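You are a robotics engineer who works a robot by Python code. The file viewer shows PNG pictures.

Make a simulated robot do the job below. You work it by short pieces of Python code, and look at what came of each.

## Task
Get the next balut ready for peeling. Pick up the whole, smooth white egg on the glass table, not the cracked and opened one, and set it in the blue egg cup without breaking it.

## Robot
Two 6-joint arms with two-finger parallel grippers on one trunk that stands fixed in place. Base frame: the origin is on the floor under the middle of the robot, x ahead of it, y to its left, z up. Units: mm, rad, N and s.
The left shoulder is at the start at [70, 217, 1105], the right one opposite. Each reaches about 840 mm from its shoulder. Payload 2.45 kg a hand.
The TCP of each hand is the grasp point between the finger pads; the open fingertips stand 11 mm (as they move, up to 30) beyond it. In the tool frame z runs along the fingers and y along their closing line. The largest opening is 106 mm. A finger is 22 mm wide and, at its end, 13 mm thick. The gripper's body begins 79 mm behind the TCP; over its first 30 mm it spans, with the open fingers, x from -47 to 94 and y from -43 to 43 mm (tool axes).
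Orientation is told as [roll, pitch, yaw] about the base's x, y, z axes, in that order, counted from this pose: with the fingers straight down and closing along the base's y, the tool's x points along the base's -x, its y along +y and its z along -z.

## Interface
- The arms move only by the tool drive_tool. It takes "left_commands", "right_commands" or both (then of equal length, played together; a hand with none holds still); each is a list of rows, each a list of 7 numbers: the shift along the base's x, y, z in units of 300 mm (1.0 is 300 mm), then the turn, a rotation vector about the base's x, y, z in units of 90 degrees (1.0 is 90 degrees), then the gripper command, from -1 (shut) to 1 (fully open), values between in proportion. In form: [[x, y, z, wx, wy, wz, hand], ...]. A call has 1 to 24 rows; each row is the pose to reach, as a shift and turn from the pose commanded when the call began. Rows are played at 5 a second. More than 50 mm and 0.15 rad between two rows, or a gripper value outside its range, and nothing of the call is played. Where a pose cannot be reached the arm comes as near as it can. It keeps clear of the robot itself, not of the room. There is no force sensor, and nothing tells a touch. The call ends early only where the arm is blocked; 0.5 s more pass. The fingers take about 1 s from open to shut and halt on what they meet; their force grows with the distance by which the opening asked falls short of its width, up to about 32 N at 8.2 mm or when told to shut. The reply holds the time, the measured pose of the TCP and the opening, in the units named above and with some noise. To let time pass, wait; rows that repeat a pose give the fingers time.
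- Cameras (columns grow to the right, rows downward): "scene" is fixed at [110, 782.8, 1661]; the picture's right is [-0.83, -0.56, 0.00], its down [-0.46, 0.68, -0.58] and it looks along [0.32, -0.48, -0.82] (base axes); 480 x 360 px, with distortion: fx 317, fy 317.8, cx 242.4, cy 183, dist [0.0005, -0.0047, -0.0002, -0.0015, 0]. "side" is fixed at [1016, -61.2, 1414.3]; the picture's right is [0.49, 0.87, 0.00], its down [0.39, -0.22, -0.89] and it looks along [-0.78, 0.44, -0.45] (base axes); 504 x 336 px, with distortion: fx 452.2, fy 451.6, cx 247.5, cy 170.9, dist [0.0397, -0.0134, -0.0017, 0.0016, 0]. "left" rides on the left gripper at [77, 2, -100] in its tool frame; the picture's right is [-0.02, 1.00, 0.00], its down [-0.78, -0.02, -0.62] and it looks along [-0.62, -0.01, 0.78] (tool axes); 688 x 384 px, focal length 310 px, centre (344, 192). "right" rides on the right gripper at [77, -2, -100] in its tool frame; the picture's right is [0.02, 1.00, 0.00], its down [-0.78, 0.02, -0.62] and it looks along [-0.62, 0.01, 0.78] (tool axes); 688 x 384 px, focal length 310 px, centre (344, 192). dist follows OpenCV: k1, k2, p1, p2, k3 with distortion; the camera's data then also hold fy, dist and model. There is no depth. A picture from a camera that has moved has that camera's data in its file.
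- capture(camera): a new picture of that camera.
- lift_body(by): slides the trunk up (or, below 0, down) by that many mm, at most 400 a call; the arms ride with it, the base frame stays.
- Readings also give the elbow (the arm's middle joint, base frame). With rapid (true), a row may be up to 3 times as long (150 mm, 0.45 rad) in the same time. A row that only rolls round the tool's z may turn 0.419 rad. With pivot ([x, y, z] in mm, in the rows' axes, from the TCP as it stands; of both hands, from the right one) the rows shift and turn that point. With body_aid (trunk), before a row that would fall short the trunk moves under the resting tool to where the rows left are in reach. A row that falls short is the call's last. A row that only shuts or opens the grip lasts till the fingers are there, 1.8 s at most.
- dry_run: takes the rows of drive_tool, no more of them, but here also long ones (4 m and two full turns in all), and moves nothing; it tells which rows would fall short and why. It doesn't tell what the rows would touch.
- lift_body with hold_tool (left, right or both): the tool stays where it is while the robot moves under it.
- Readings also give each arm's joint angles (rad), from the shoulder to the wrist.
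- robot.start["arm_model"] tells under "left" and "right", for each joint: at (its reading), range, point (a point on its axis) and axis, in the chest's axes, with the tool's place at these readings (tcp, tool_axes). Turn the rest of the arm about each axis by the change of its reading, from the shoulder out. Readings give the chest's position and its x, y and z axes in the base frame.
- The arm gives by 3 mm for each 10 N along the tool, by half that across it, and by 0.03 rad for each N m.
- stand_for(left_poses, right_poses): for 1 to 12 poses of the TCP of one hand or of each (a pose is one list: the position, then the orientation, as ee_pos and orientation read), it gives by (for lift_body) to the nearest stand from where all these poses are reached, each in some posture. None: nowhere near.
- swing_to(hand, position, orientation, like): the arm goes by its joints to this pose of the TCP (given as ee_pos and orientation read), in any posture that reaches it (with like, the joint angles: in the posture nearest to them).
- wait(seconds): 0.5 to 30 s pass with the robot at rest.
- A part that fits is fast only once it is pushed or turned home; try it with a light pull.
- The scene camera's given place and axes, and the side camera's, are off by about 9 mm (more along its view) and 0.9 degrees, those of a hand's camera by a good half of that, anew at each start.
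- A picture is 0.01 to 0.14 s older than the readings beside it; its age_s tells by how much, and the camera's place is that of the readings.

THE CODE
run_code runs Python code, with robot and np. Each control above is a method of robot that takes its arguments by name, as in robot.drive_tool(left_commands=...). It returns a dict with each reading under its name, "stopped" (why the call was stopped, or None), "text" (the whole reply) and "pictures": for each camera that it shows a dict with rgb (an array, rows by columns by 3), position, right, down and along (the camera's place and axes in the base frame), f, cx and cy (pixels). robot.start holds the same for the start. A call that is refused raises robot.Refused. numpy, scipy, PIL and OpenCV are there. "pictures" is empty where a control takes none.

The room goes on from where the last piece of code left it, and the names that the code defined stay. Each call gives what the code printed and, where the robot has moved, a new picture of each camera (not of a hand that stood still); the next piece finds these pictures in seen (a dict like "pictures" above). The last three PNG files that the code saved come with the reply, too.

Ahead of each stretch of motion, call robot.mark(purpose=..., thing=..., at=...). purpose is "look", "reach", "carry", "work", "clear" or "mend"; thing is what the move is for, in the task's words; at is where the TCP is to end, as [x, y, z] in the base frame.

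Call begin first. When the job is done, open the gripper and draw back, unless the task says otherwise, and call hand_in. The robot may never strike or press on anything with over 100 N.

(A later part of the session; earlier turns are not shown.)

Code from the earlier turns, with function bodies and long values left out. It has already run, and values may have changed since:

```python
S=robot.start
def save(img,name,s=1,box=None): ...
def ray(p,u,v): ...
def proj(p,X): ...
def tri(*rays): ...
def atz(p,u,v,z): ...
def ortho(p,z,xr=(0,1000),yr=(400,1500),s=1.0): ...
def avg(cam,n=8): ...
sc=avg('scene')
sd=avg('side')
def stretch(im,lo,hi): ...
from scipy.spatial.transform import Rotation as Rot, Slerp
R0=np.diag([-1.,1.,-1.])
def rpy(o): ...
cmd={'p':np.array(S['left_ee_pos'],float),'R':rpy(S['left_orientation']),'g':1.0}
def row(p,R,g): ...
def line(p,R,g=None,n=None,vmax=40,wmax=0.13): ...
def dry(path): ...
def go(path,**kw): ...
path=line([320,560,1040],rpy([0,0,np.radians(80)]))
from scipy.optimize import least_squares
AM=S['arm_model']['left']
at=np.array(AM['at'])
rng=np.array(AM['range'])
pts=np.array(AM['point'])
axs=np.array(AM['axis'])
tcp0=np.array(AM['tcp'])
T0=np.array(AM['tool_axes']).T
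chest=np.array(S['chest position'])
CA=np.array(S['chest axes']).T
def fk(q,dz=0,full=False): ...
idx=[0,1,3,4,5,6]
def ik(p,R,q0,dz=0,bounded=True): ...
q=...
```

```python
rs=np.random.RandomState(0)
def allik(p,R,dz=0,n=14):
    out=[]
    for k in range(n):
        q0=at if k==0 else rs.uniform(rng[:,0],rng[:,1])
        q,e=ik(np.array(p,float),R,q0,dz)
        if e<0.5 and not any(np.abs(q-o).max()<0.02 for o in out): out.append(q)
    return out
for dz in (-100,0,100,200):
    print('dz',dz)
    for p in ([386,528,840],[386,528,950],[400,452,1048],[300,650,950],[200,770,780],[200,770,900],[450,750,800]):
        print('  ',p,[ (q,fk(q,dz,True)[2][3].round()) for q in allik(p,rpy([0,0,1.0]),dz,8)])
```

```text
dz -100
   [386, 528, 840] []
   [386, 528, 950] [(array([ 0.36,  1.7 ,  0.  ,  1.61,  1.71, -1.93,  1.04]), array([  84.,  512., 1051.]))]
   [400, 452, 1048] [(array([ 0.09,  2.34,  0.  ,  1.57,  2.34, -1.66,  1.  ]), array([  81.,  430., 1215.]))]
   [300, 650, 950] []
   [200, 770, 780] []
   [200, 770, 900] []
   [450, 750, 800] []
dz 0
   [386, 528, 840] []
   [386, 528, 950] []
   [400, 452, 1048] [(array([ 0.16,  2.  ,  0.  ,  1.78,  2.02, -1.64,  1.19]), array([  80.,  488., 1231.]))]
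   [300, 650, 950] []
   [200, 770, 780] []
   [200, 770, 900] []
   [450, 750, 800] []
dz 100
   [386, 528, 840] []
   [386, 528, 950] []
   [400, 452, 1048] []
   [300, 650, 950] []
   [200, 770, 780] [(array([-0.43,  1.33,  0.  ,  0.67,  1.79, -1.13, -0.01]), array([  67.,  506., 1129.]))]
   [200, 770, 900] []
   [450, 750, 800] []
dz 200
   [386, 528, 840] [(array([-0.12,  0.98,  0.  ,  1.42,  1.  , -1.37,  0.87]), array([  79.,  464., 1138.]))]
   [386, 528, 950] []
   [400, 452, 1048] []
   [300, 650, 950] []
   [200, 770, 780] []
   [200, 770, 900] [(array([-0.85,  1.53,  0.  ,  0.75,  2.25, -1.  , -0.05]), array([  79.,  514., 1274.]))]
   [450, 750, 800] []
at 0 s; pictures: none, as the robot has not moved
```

```python
def trace(path,q0,dz,show=True):
    q=np.array(q0);worst=0
    for p,R,g in path:
        q,e=ik(p,R,q,dz); worst=max(worst,e)
        if show: print(p,q,round(e,1),fk(q,dz,True)[2][3].round())
    return q,worst
qs=np.array([-0.1,1.0,0,1.3,1.1,-1.4,0.9])
for dz in (50,100,150,200,250):
    print('dz',dz,[ (z,ik(np.array([386,528,z]),rpy([0,0,1.2]),qs,dz)[1].round(1)) for z in (830,880,930)])
    for x in range(650,100,-100):
        print('   x',x,' '.join('%5.0f'%ik(np.array([x,y,780.]),rpy([0,0,1.2]),qs,dz)[1] for y in range(900,500,-50)))
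print(robot.stand_for(left_poses=[[386,528,830,0,0,1.2],[386,528,900,0,0,1.2]])['text'])
```

```text
dz 50 [(830, np.float64(15.5)), (880, np.float64(25.6)), (930, np.float64(29.7))]
   x 650   240   208   178   150   123    98    74    53
   x 550   189   155   123    92    63    35    10     0
   x 450   145   109    75    42    10     0     0     0
   x 350   109    72    36     0     0     1    16    25
   x 250    83    45     6     7    36    62    82    95
   x 150    68    29     2    38    73   105   134   154
dz 100 [(830, np.float64(0.0)), (880, np.float64(15.5)), (930, np.float64(25.6))]
   x 650   250   219   189   161   134   109    86    65
   x 550   199   166   134   103    74    47    21     0
   x 450   156   120    86    53    22     0     0     0
   x 350   120    83    47    12     0     0     0     2
   x 250    95    56    18     0    14    37    56    67
   x 150    80    40     1    16    48    78   102   119
dz 150 [(830, np.float64(0.0)), (880, np.float64(0.0)), (930, np.float64(15.5))]
   x 650   263   232   202   174   148   123   100    79
   x 550   213   180   148   117    89    62    37    14
   x 450   169   134   100    68    37     7     0     0
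   x 350   134    98    62    27     0     0     0     0
   x 250   109    71    33     0     0     7    23    33
   x 150    94    55    17     0    18    44    65    78
dz 200 [(830, np.float64(0.0)), (880, np.float64(0.0)), (930, np.float64(0.0))]
   x 650   279   248   218   190   164   140   117    97
   x 550   229   196   164   134   106    79    55    32
   x 450   186   151   118    86    55    26     0     0
   x 350   151   115    80    46    13     0     0     0
   x 250   126    88    52    16     0     0     0     0
   x 150   111    73    35     0     0     7    24    35
dz 250 [(830, np.float64(0.0)), (880, np.float64(0.0)), (930, np.float64(0.0))]
   x 650   297   266   237   209   184   159   137   117
   x 550   247   215   184   154   126   100    76    54
   x 450   205   171   138   106    76    48    22     0
   x 350   170   135   100    67    35     5     0     0
   x 250   146   109    73    38     4     0     0     0
   x 150   131    94    57    21     0     0     0     0
by: 200.0
at 0 s; pictures: scene, side
```

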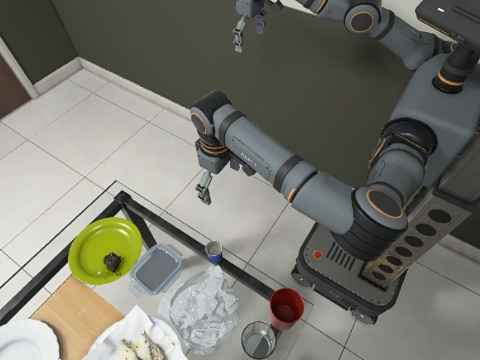

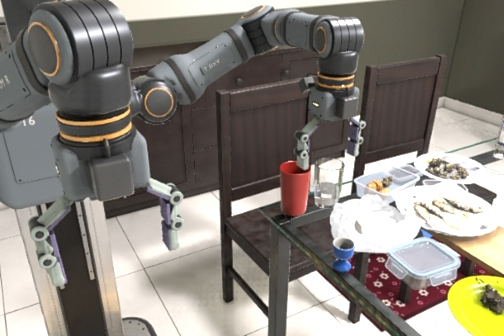

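```python
for p,yaw in (([420,560,1000],100),([420,600,1020],100),([400,600,1000],105),([430,580,1040],105),([380,640,980],110),([440,560,1050],100)):
    sols=allik(p,rpy([0,0,np.radians(yaw)]),200,12)
    print(p,yaw,[(q,fk(q,200,True)[2][3].round()) for q in sols])
q1,_=ik(np.array([430,580,1020.]),rpy([0,0,np.radians(100)]),qs,200)
print(q1,_)
for t in np.linspace(0,1,11):
    p,R,js=fk(at+(q1-at)*t,200,True); print(p,R[:,2],js[3])
```

```text
[420, 560, 1000] 100 [(array([ 0.03,  1.29,  0.  ,  1.48,  1.29, -1.57,  1.66]), array([ 101.,  503., 1225.])), (array([-0.52,  1.85,  0.  ,  1.48,  1.9 , -1.08,  1.64]), array([ 136.,  503., 1361.]))]
[420, 600, 1020] 100 [(array([ 0.15,  1.27,  0.  ,  1.34,  1.24, -1.65,  1.52]), array([ 112.,  501., 1222.])), (array([-0.53,  1.87,  0.  ,  1.34,  1.99, -1.12,  1.5 ]), array([ 140.,  501., 1367.]))]
[400, 600, 1000] 105 [(array([-0.24,  1.55,  0.  ,  1.39,  1.6 , -1.33,  1.65]), array([  97.,  514., 1293.])), (array([-0.28,  1.59,  0.  ,  1.39,  1.64, -1.3 ,  1.65]), array([ 100.,  514., 1302.]))]
[430, 580, 1040] 105 [(array([ 0.22,  1.24,  0.  ,  1.39,  1.21, -1.73,  1.66]), array([ 119.,  498., 1218.]))]
[380, 640, 980] 110 [(array([-0.26,  1.51,  0.  ,  1.26,  1.59, -1.31,  1.6 ]), array([  94.,  514., 1281.])), (array([-0.41,  1.63,  0.  ,  1.26,  1.76, -1.2 ,  1.59]), array([ 104.,  514., 1310.]))]
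[440, 560, 1050] 100 [(array([ 0.28,  1.18,  0.  ,  1.44,  1.15, -1.8 ,  1.62]), array([ 129.,  492., 1206.])), (array([-0.49,  1.96,  0.  ,  1.44,  2.02, -1.14,  1.61]), array([ 149.,  492., 1391.]))]
[ 0.19  1.21  0.    1.38  1.18 -1.69  1.57] 1.350684317460444e-12
[ 398.37  450.86 1251.26] [ 0.  0. -1.] [  78.49  487.87 1431.35]
[ 407.85  470.73 1238.48] [ 0.03  0.   -1.  ] [  81.83  496.65 1410.09]
[ 416.03  489.94 1223.26] [ 0.05  0.   -1.  ] [  85.39  503.71 1388.22]
[ 422.85  508.18 1205.57] [ 0.07  0.   -1.  ] [  89.14  509.02 1365.9 ]
[ 428.25  525.09 1185.4 ] [ 0.08  0.   -1.  ] [  93.07  512.52 1343.26]
[ 432.2   540.34 1162.81] [ 0.08  0.   -1.  ] [  97.14  514.21 1320.44]
[ 434.68  553.56 1137.93] [ 0.08  0.   -1.  ] [ 101.34  514.08 1297.58]
[ 435.68  564.43 1110.93] [ 0.07  0.01 -1.  ] [ 105.64  512.11 1274.82]
[ 435.22  572.63 1082.07] [ 0.05  0.   -1.  ] [ 110.01  508.34 1252.31]
[ 433.32  577.9  1051.64] [ 0.03  0.   -1.  ] [ 114.43  502.78 1230.17]
[ 430.  580. 1020.] [-0.  0. -1.] [ 118.86  495.45 1208.56]
at 0 s; pictures: none, as the robot has not moved
```

```python
robot.mark(purpose="look",thing="whole white egg",at=[430,580,1020])
r=robot.lift_body(by=200); print(r['text'])
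PH=robot.capture(camera='left')['pictures']['left']
save(PH['rgb'],'a.png',1.5)
r=robot.swing_to(hand='left',position=[430,580,1020],orientation=[0,0,float(np.radians(100))],like=[float(v) for v in q1]); print(r['text'])
cmd['p']=np.array([430,580,1020.]);cmd['R']=rpy([0,0,np.radians(100)])
```

```text
clock: 3.0
left_ee_pos: [402.7, 453.3, 1248.3]
left_orientation: [-0.001, 0.001, -0.001]
left_grip_width: 106.1
left_joint angles: [0.169, 1.99, 0.0, 1.791, 2.014, -1.648, 0.201]
left_elbow: [80.3, 485.8, 1430.7]
right_ee_pos: [607.3, 6.3, 1319.3]
right_orientation: [-0.002, 0.003, 0.001]
right_grip_width: 105.9
right_joint angles: [1.941, -0.361, 0.0, 0.077, 0.14, -1.991, 0.396]
right_elbow: [318.9, -107.7, 1434.3]
trunk travel left (down, up): [-777.0, 163.0]
chest position: [3.5, 2.5, 1305.8]
chest axes: [[1.0, 0.0, -0.0032], [0.0, 1.0, -0.0019], [0.0032, 0.0019, 1.0]]
clock: 5.0
left_ee_pos: [431.3, 581.2, 1018.0]
left_orientation: [0.006, 0.003, 1.744]
left_grip_width: 106.1
left_joint angles: [0.182, 1.225, 0.0, 1.389, 1.201, -1.689, 1.573]
left_elbow: [118.0, 496.4, 1209.8]
right_ee_pos: [607.1, 4.8, 1320.2]
right_orientation: [-0.002, 0.001, -0.001]
right_grip_width: 105.9
right_joint angles: [1.937, -0.361, 0.0, 0.087, 0.14, -1.998, 0.396]
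right_elbow: [318.8, -111.1, 1433.4]
trunk travel left (down, up): [-777.0, 163.0]
chest position: [4.0, 2.4, 1304.7]
chest axes: [[1.0, 0.0, -0.0031], [0.0, 1.0, -0.0021], [0.0031, 0.0021, 1.0]]
at 5 s; pictures: scene, right, left, side, a.png
```

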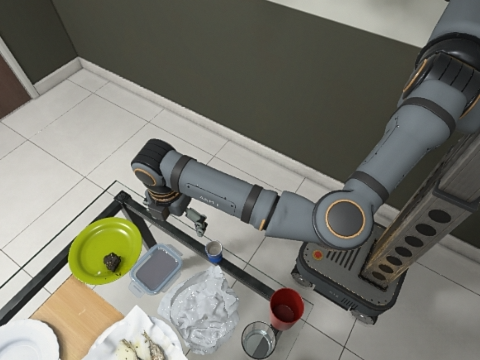

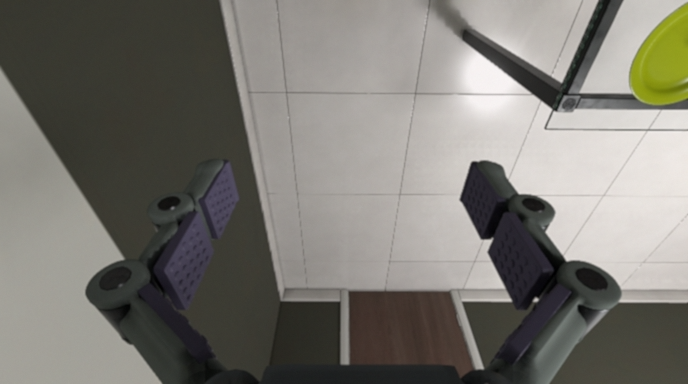

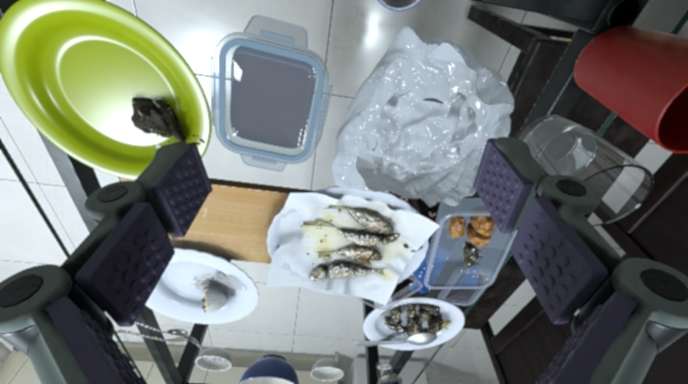

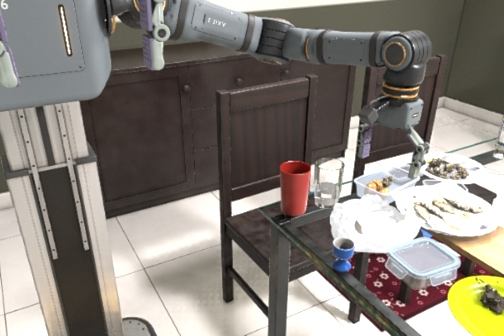

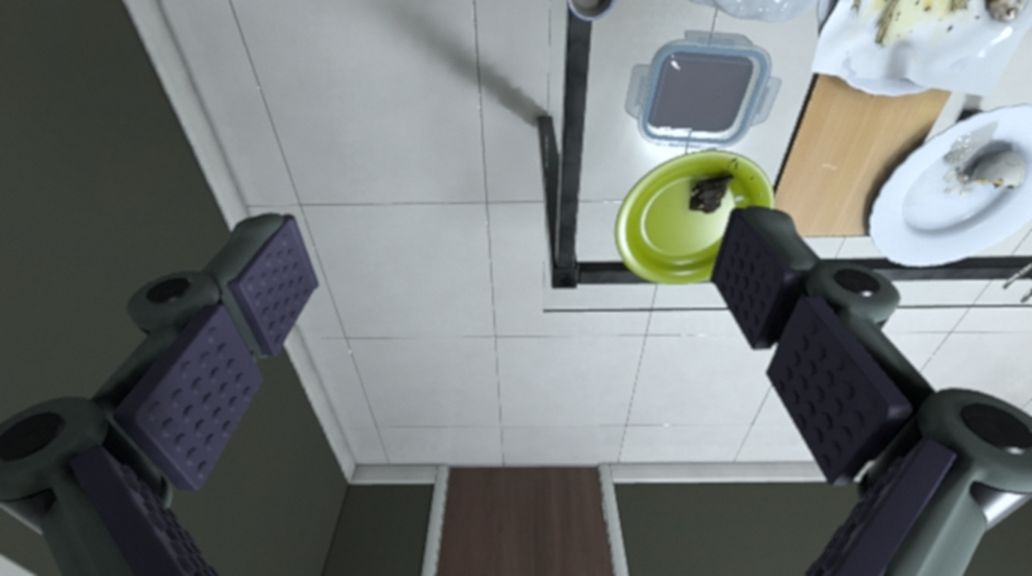

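```python
L1=avg('left',6)
save(L1['rgb'][::-1,::-1].copy(),'a.png',2.5)
save(L1['rgb'],'b.png',6,(320,10,540,230))
save(L1['rgb'],'c.png',5,(120,220,480,384))
```

```text
at 5 s; pictures: a.png, b.png, c.png
```

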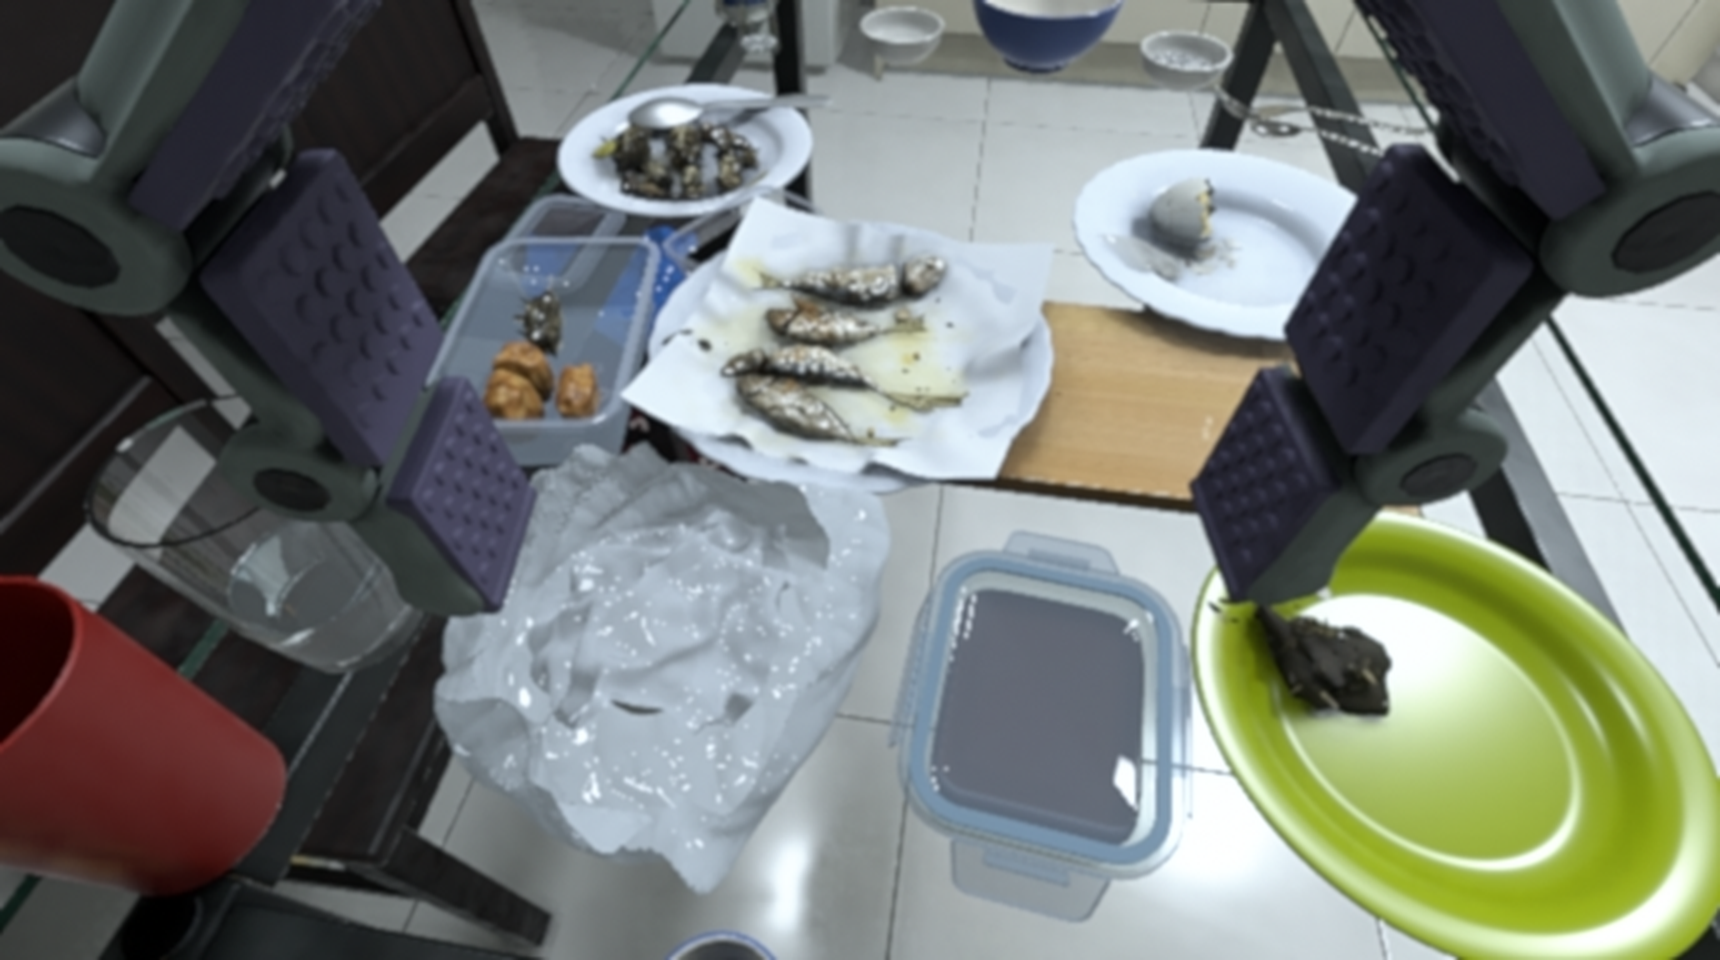

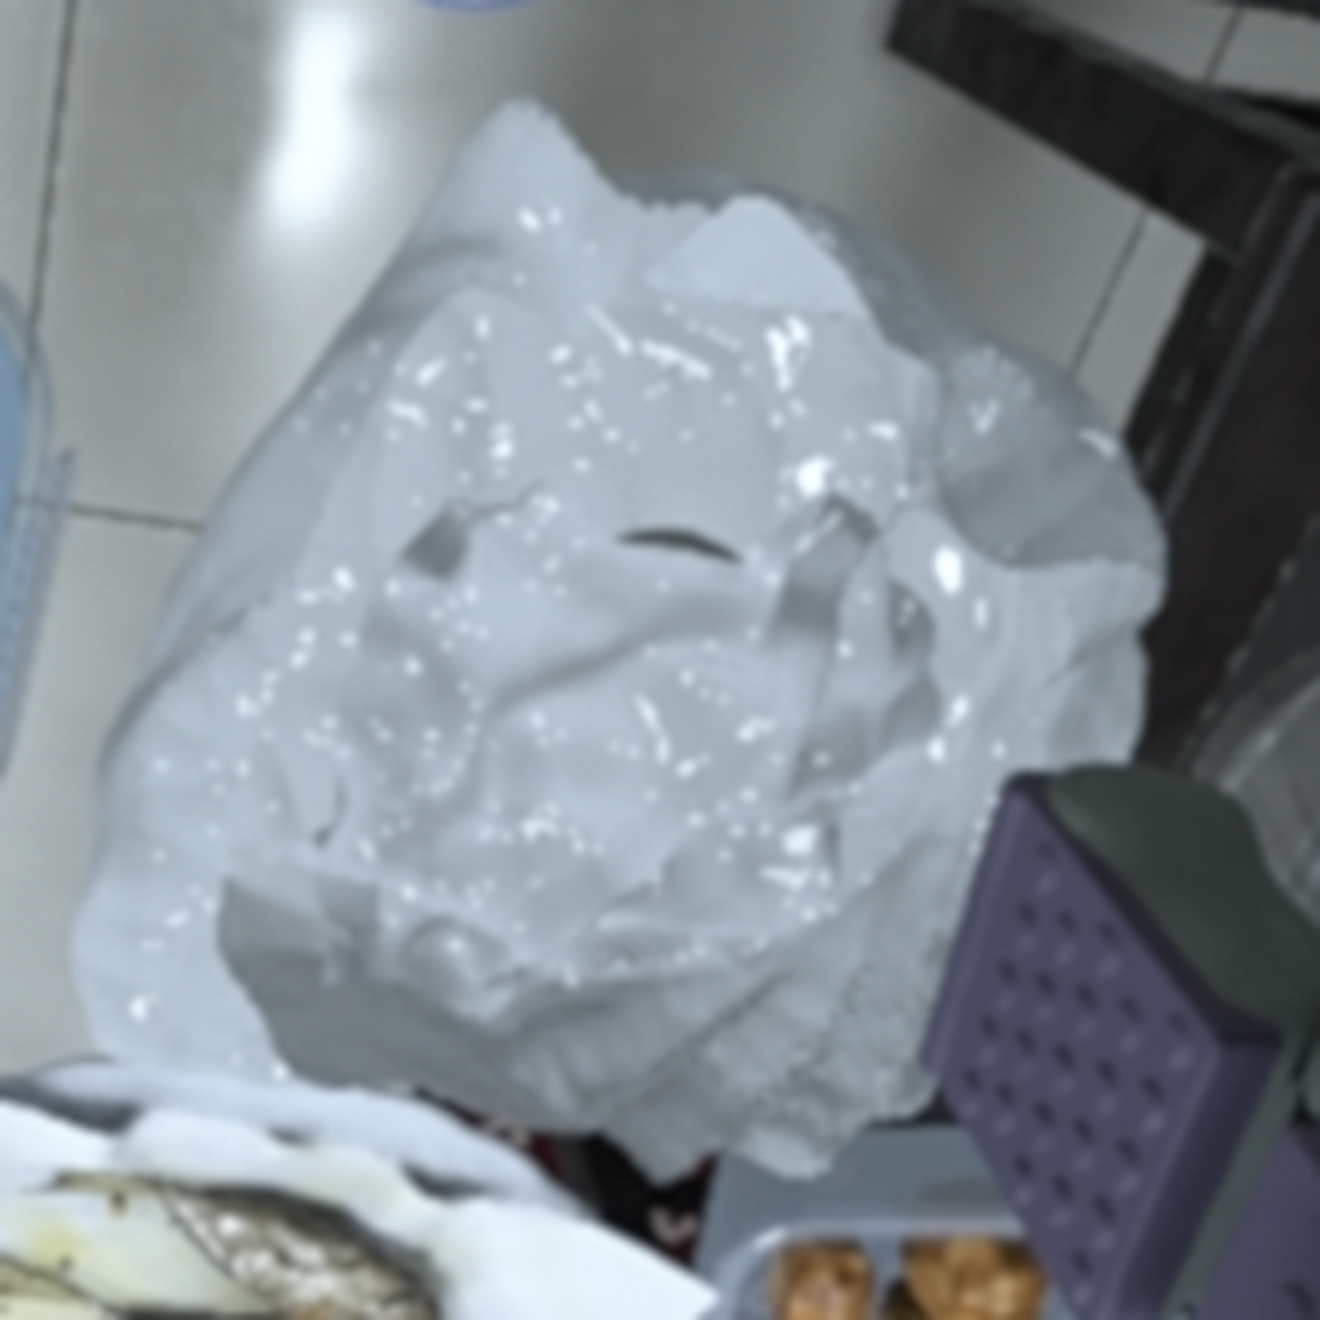

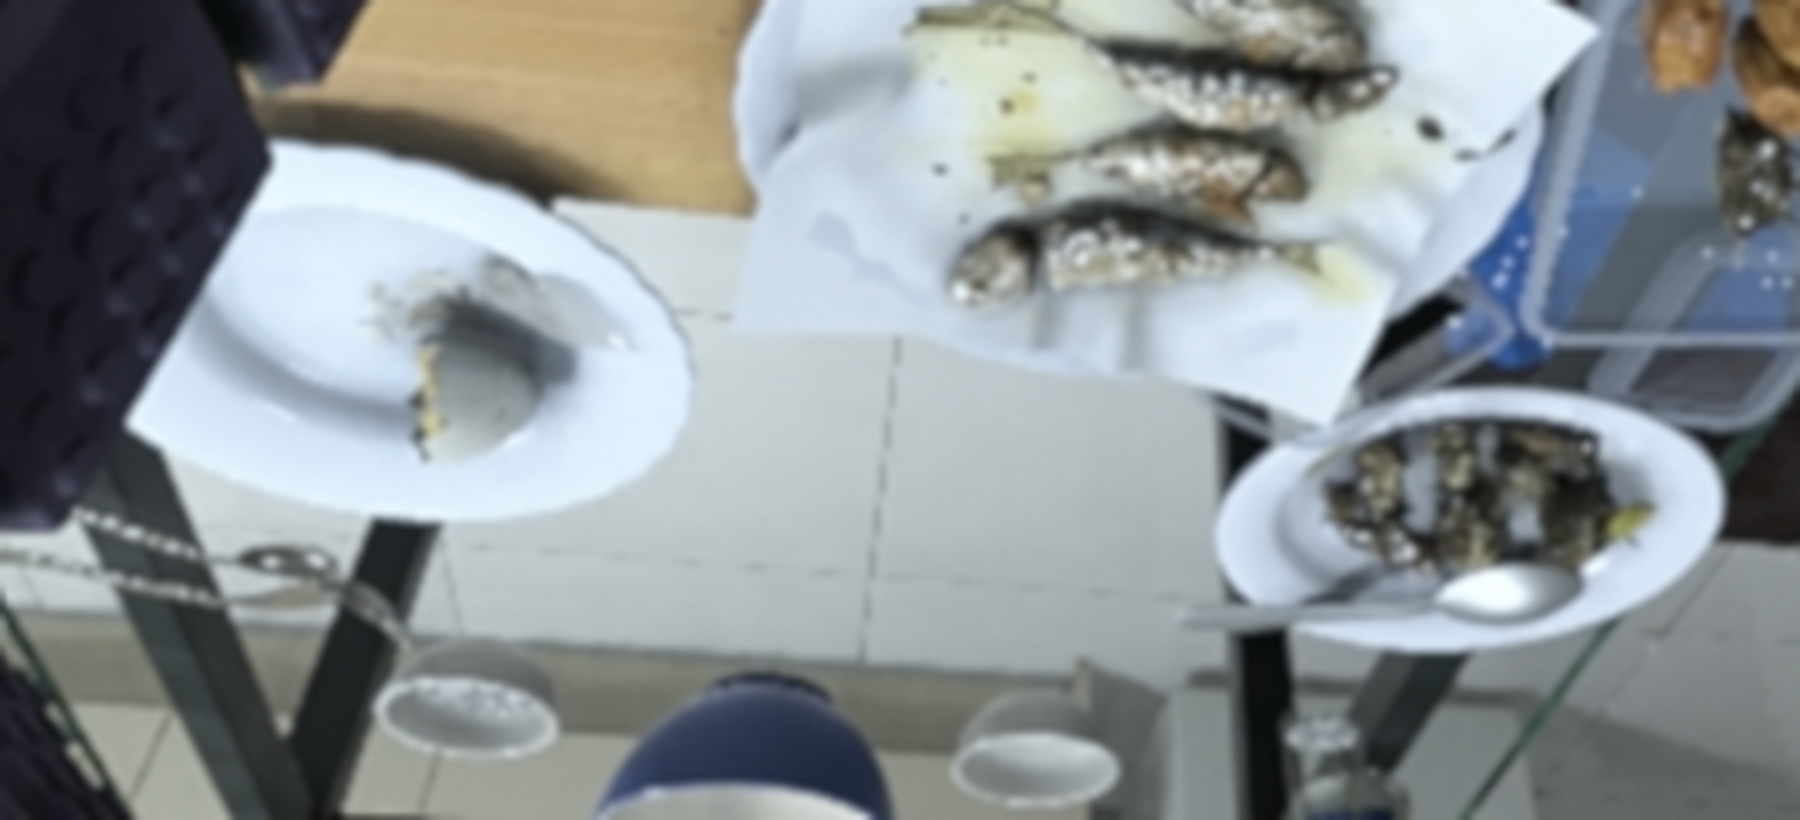

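```python
L1=avg('left',16); sc=avg('scene',16); sd=avg('side',8)
print(tri(ray(L1,433.3,100),ray(sd,358,227)))
X=tri(ray(L1,433.3,100),ray(sd,358,227))[0]
print(proj(sc,X))
save(stretch(L1['rgb'],130,215),'a.png',8,(335,20,520,180))
save(stretch(sc['rgb'],140,215),'b.png',12,(155,260,245,358))
save(stretch(sd['rgb'],235,255),'c.png',10,(315,170,435,265))
```

```text
(array([331.06, 625.19, 788.73]), [7.6, 7.6])
[[207.08 291.86]]
at 5 s; pictures: a.png, b.png, c.png
```

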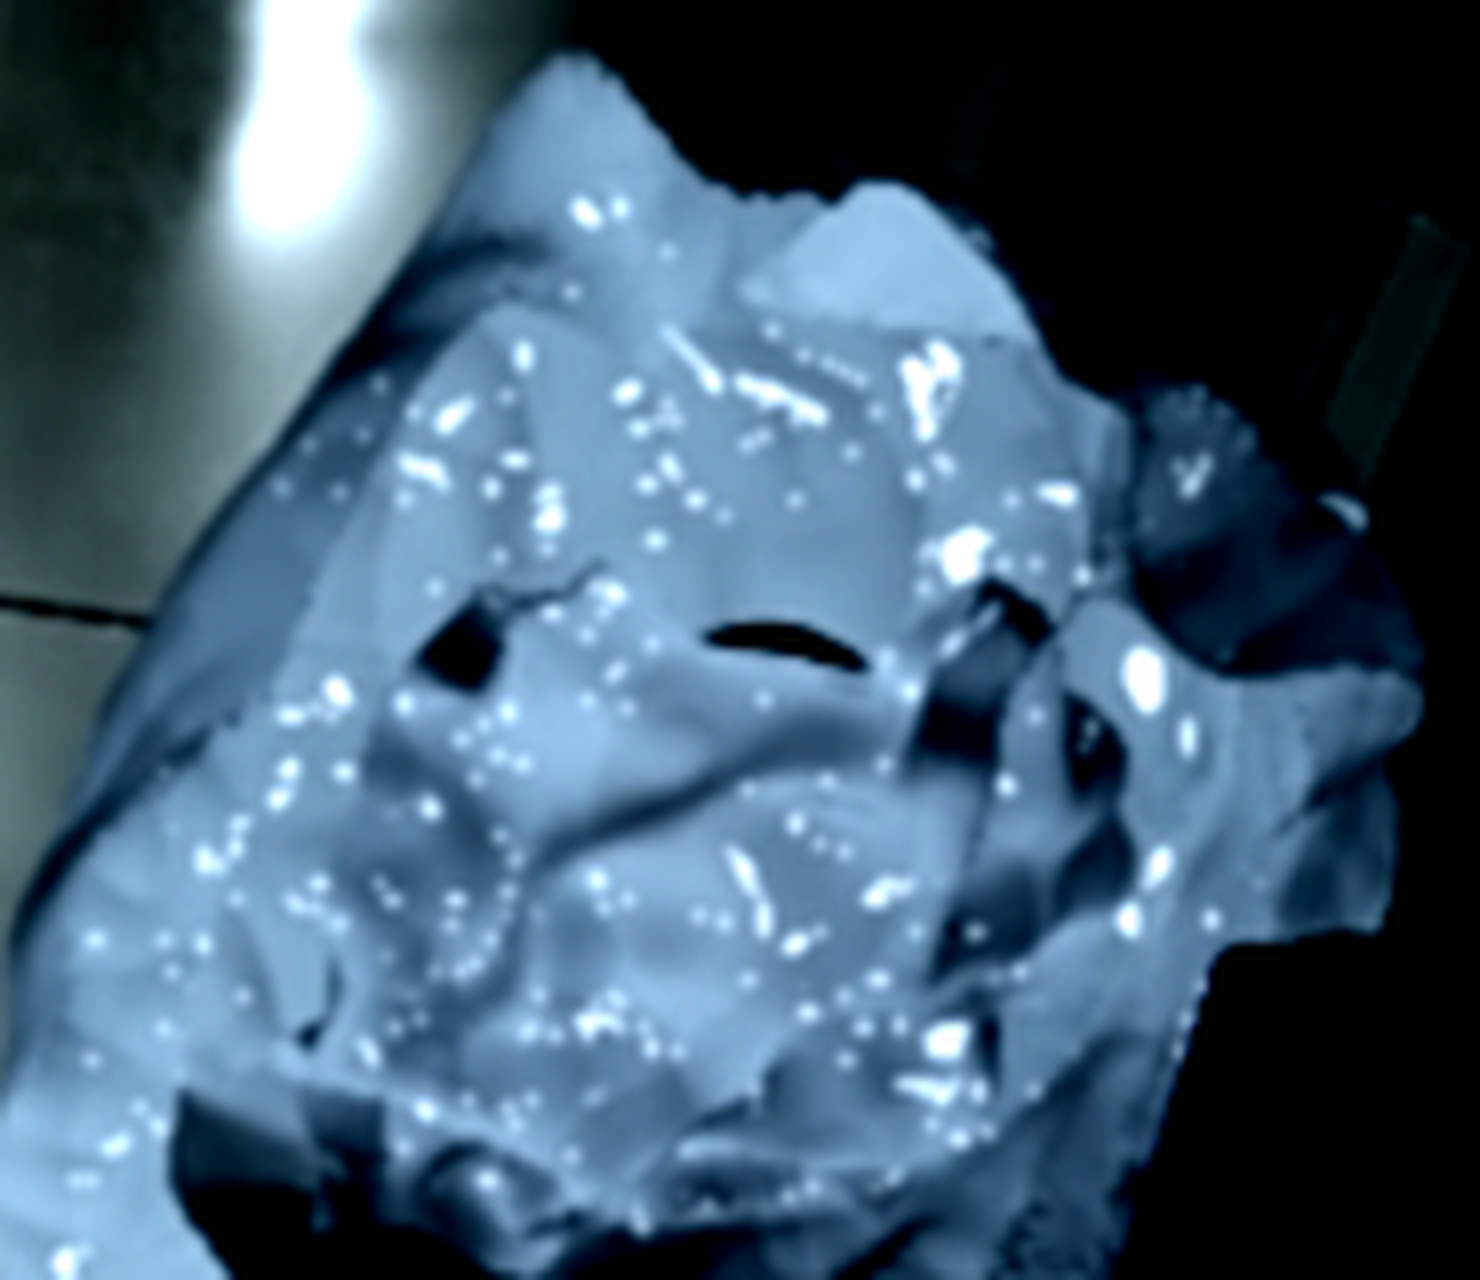

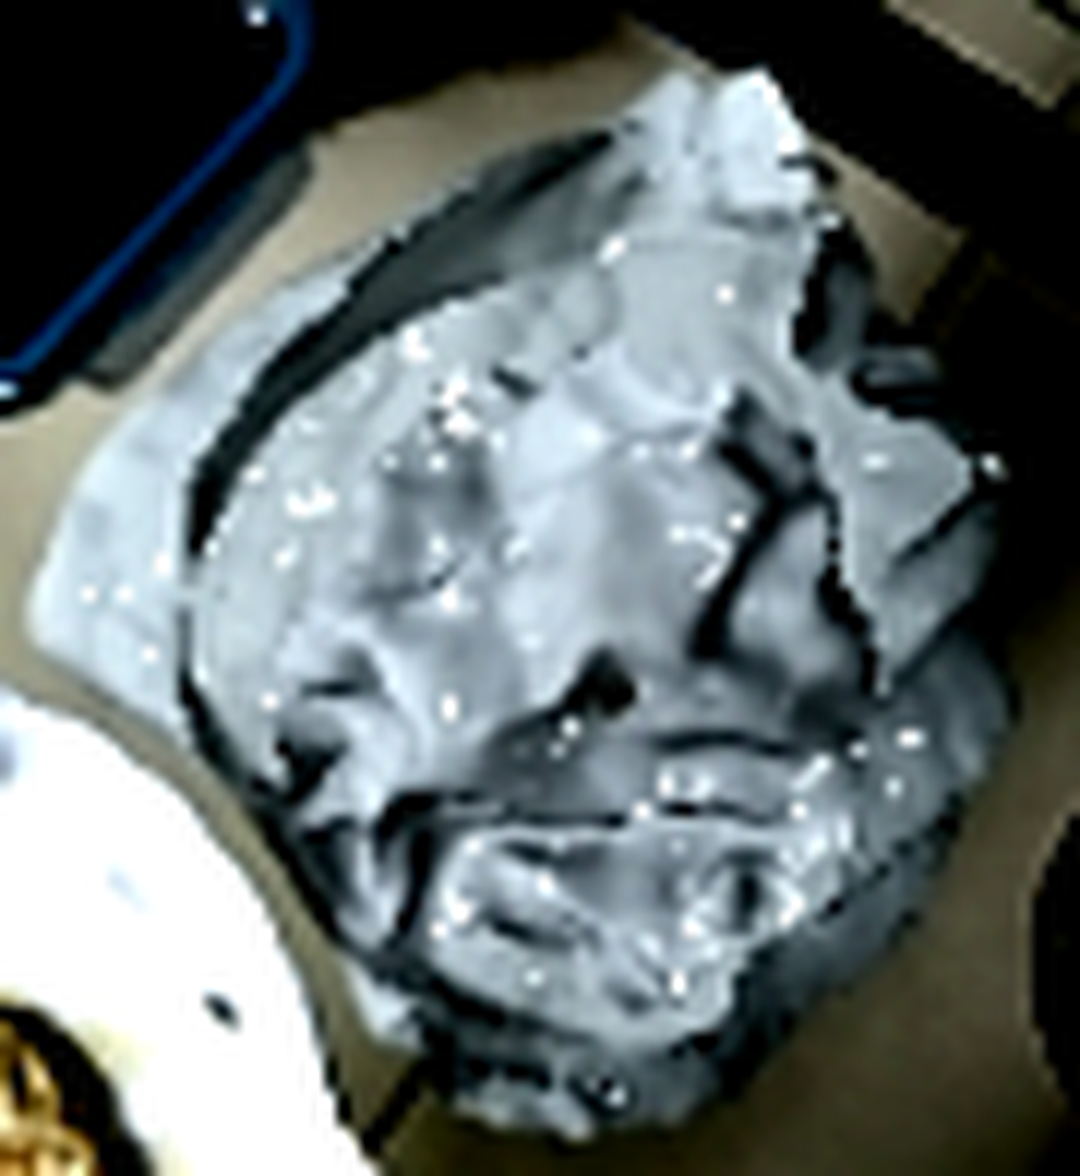

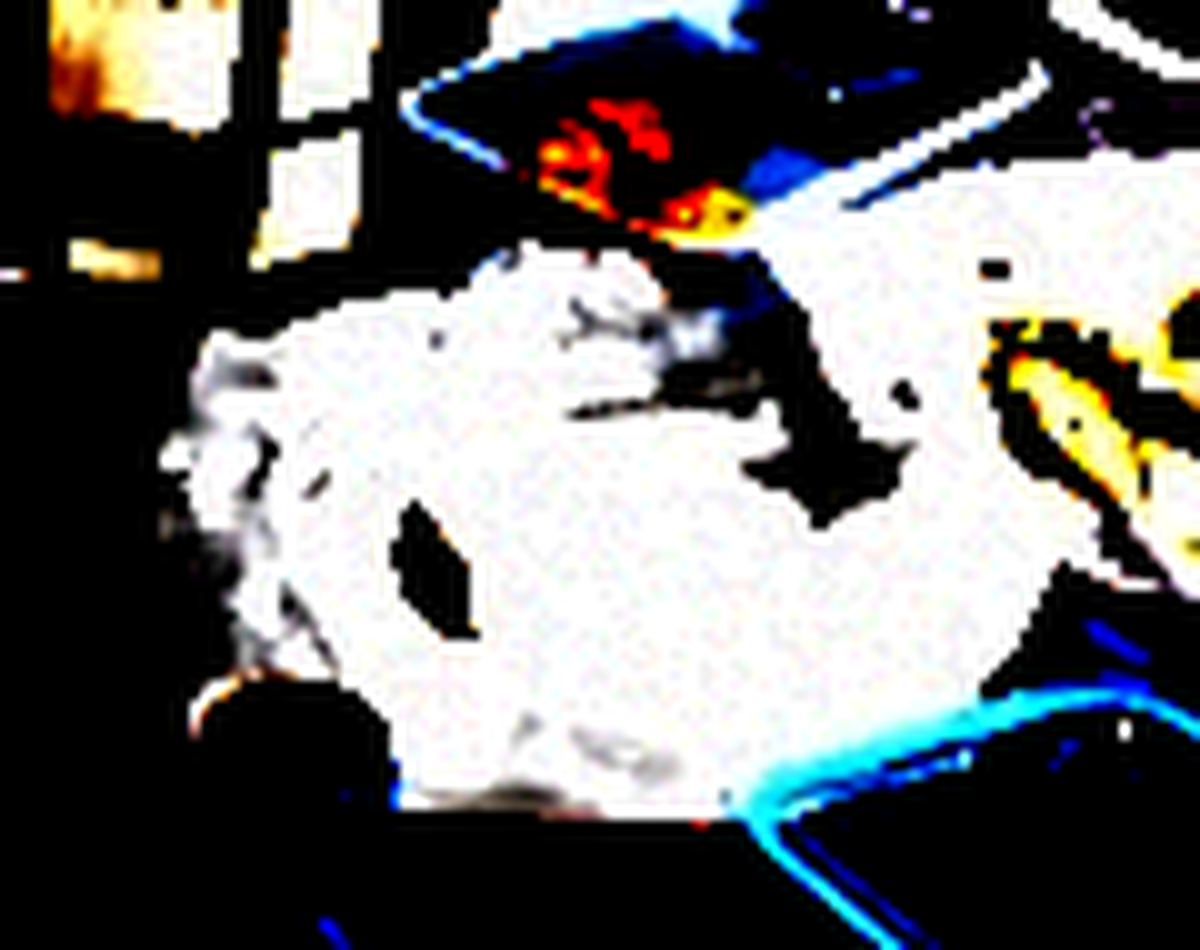

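```python
for z in (760,780,800): 
    X=atz(sc,205.3,317,z); print(X,proj(L1,X),proj(sd,X))
print(L1['rgb'][98:103,430:437].reshape(-1,3).min(0), L1['rgb'][295,215], L1['rgb'][120,430], sd['rgb'][227,358], sc['rgb'][317,205], sc['rgb'][305,205])
def ortho2(p,z,xr,yr,s,lo,hi):
    q=dict(p); q['rgb']=stretch(p['rgb'],lo,hi)
    return ortho(q,z,xr,yr,s)
for z,n in ((770,'a.png'),(800,'b.png')):
    A=ortho2(sc,z,(200,450),(500,800),3,100,225); B=ortho2(L1,z,(200,450),(500,800),3,100,225)
    save(np.hstack([A,B]),n)
```

```text
[301.78 675.3  760.  ] [[431.79 135.22]] [[360.94 224.92]]
[297.53 677.68 780.  ] [[438.11 145.07]] [[361.38 217.36]]
[293.27 680.07 800.  ] [[444.91 155.66]] [[361.83 209.74]]
[76 83 86] [126 135 138] [171 184 197] [174 166 153] [136 138 135] [186 191 194]
at 5 s; pictures: a.png, b.png
```

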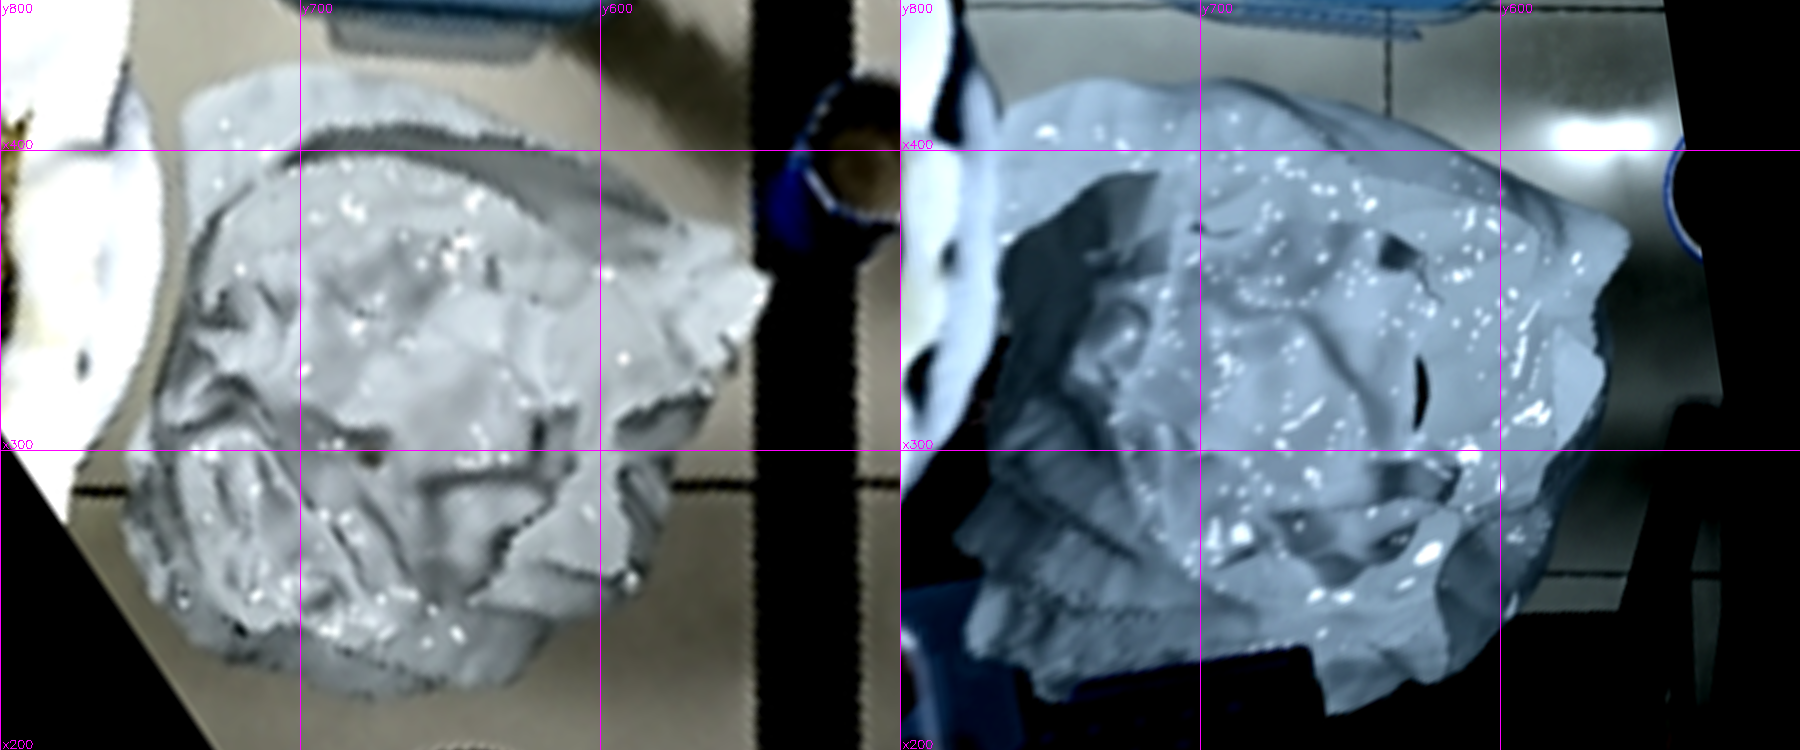

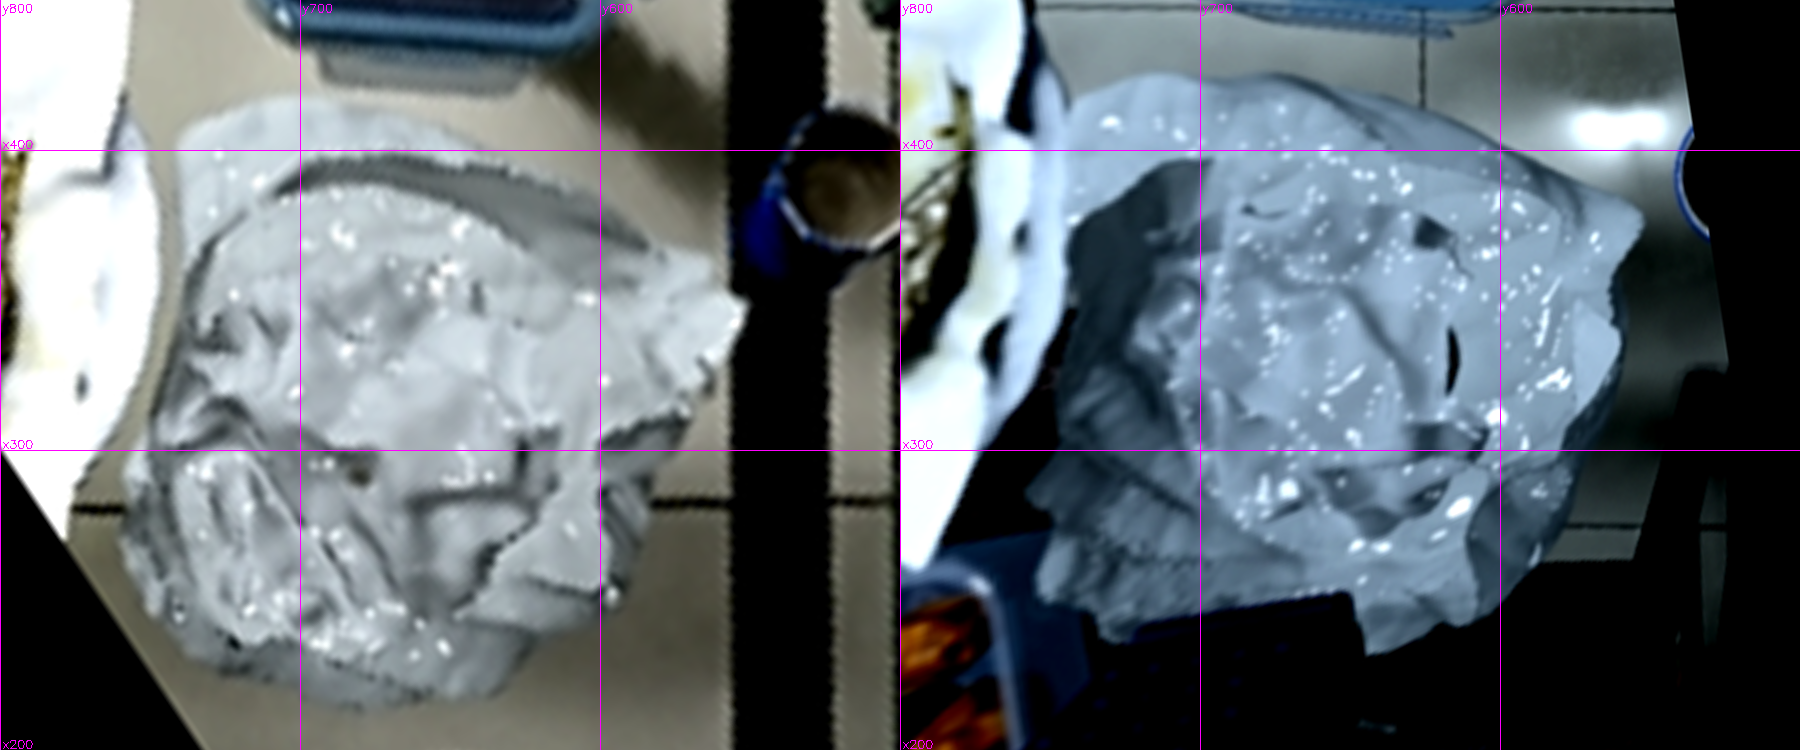

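```python
A=ortho(sc,772,(50,500),(480,950),2); B=ortho(L1,772,(50,500),(480,950),2); C=ortho(sd,772,(50,500),(480,950),2)
save(np.hstack([A,B]),'a.png'); save(C,'b.png'); save(ortho(L1,765,(0,950),(450,1700),1.2),'c.png')
```

```text
at 5 s; pictures: a.png, b.png, c.png
```

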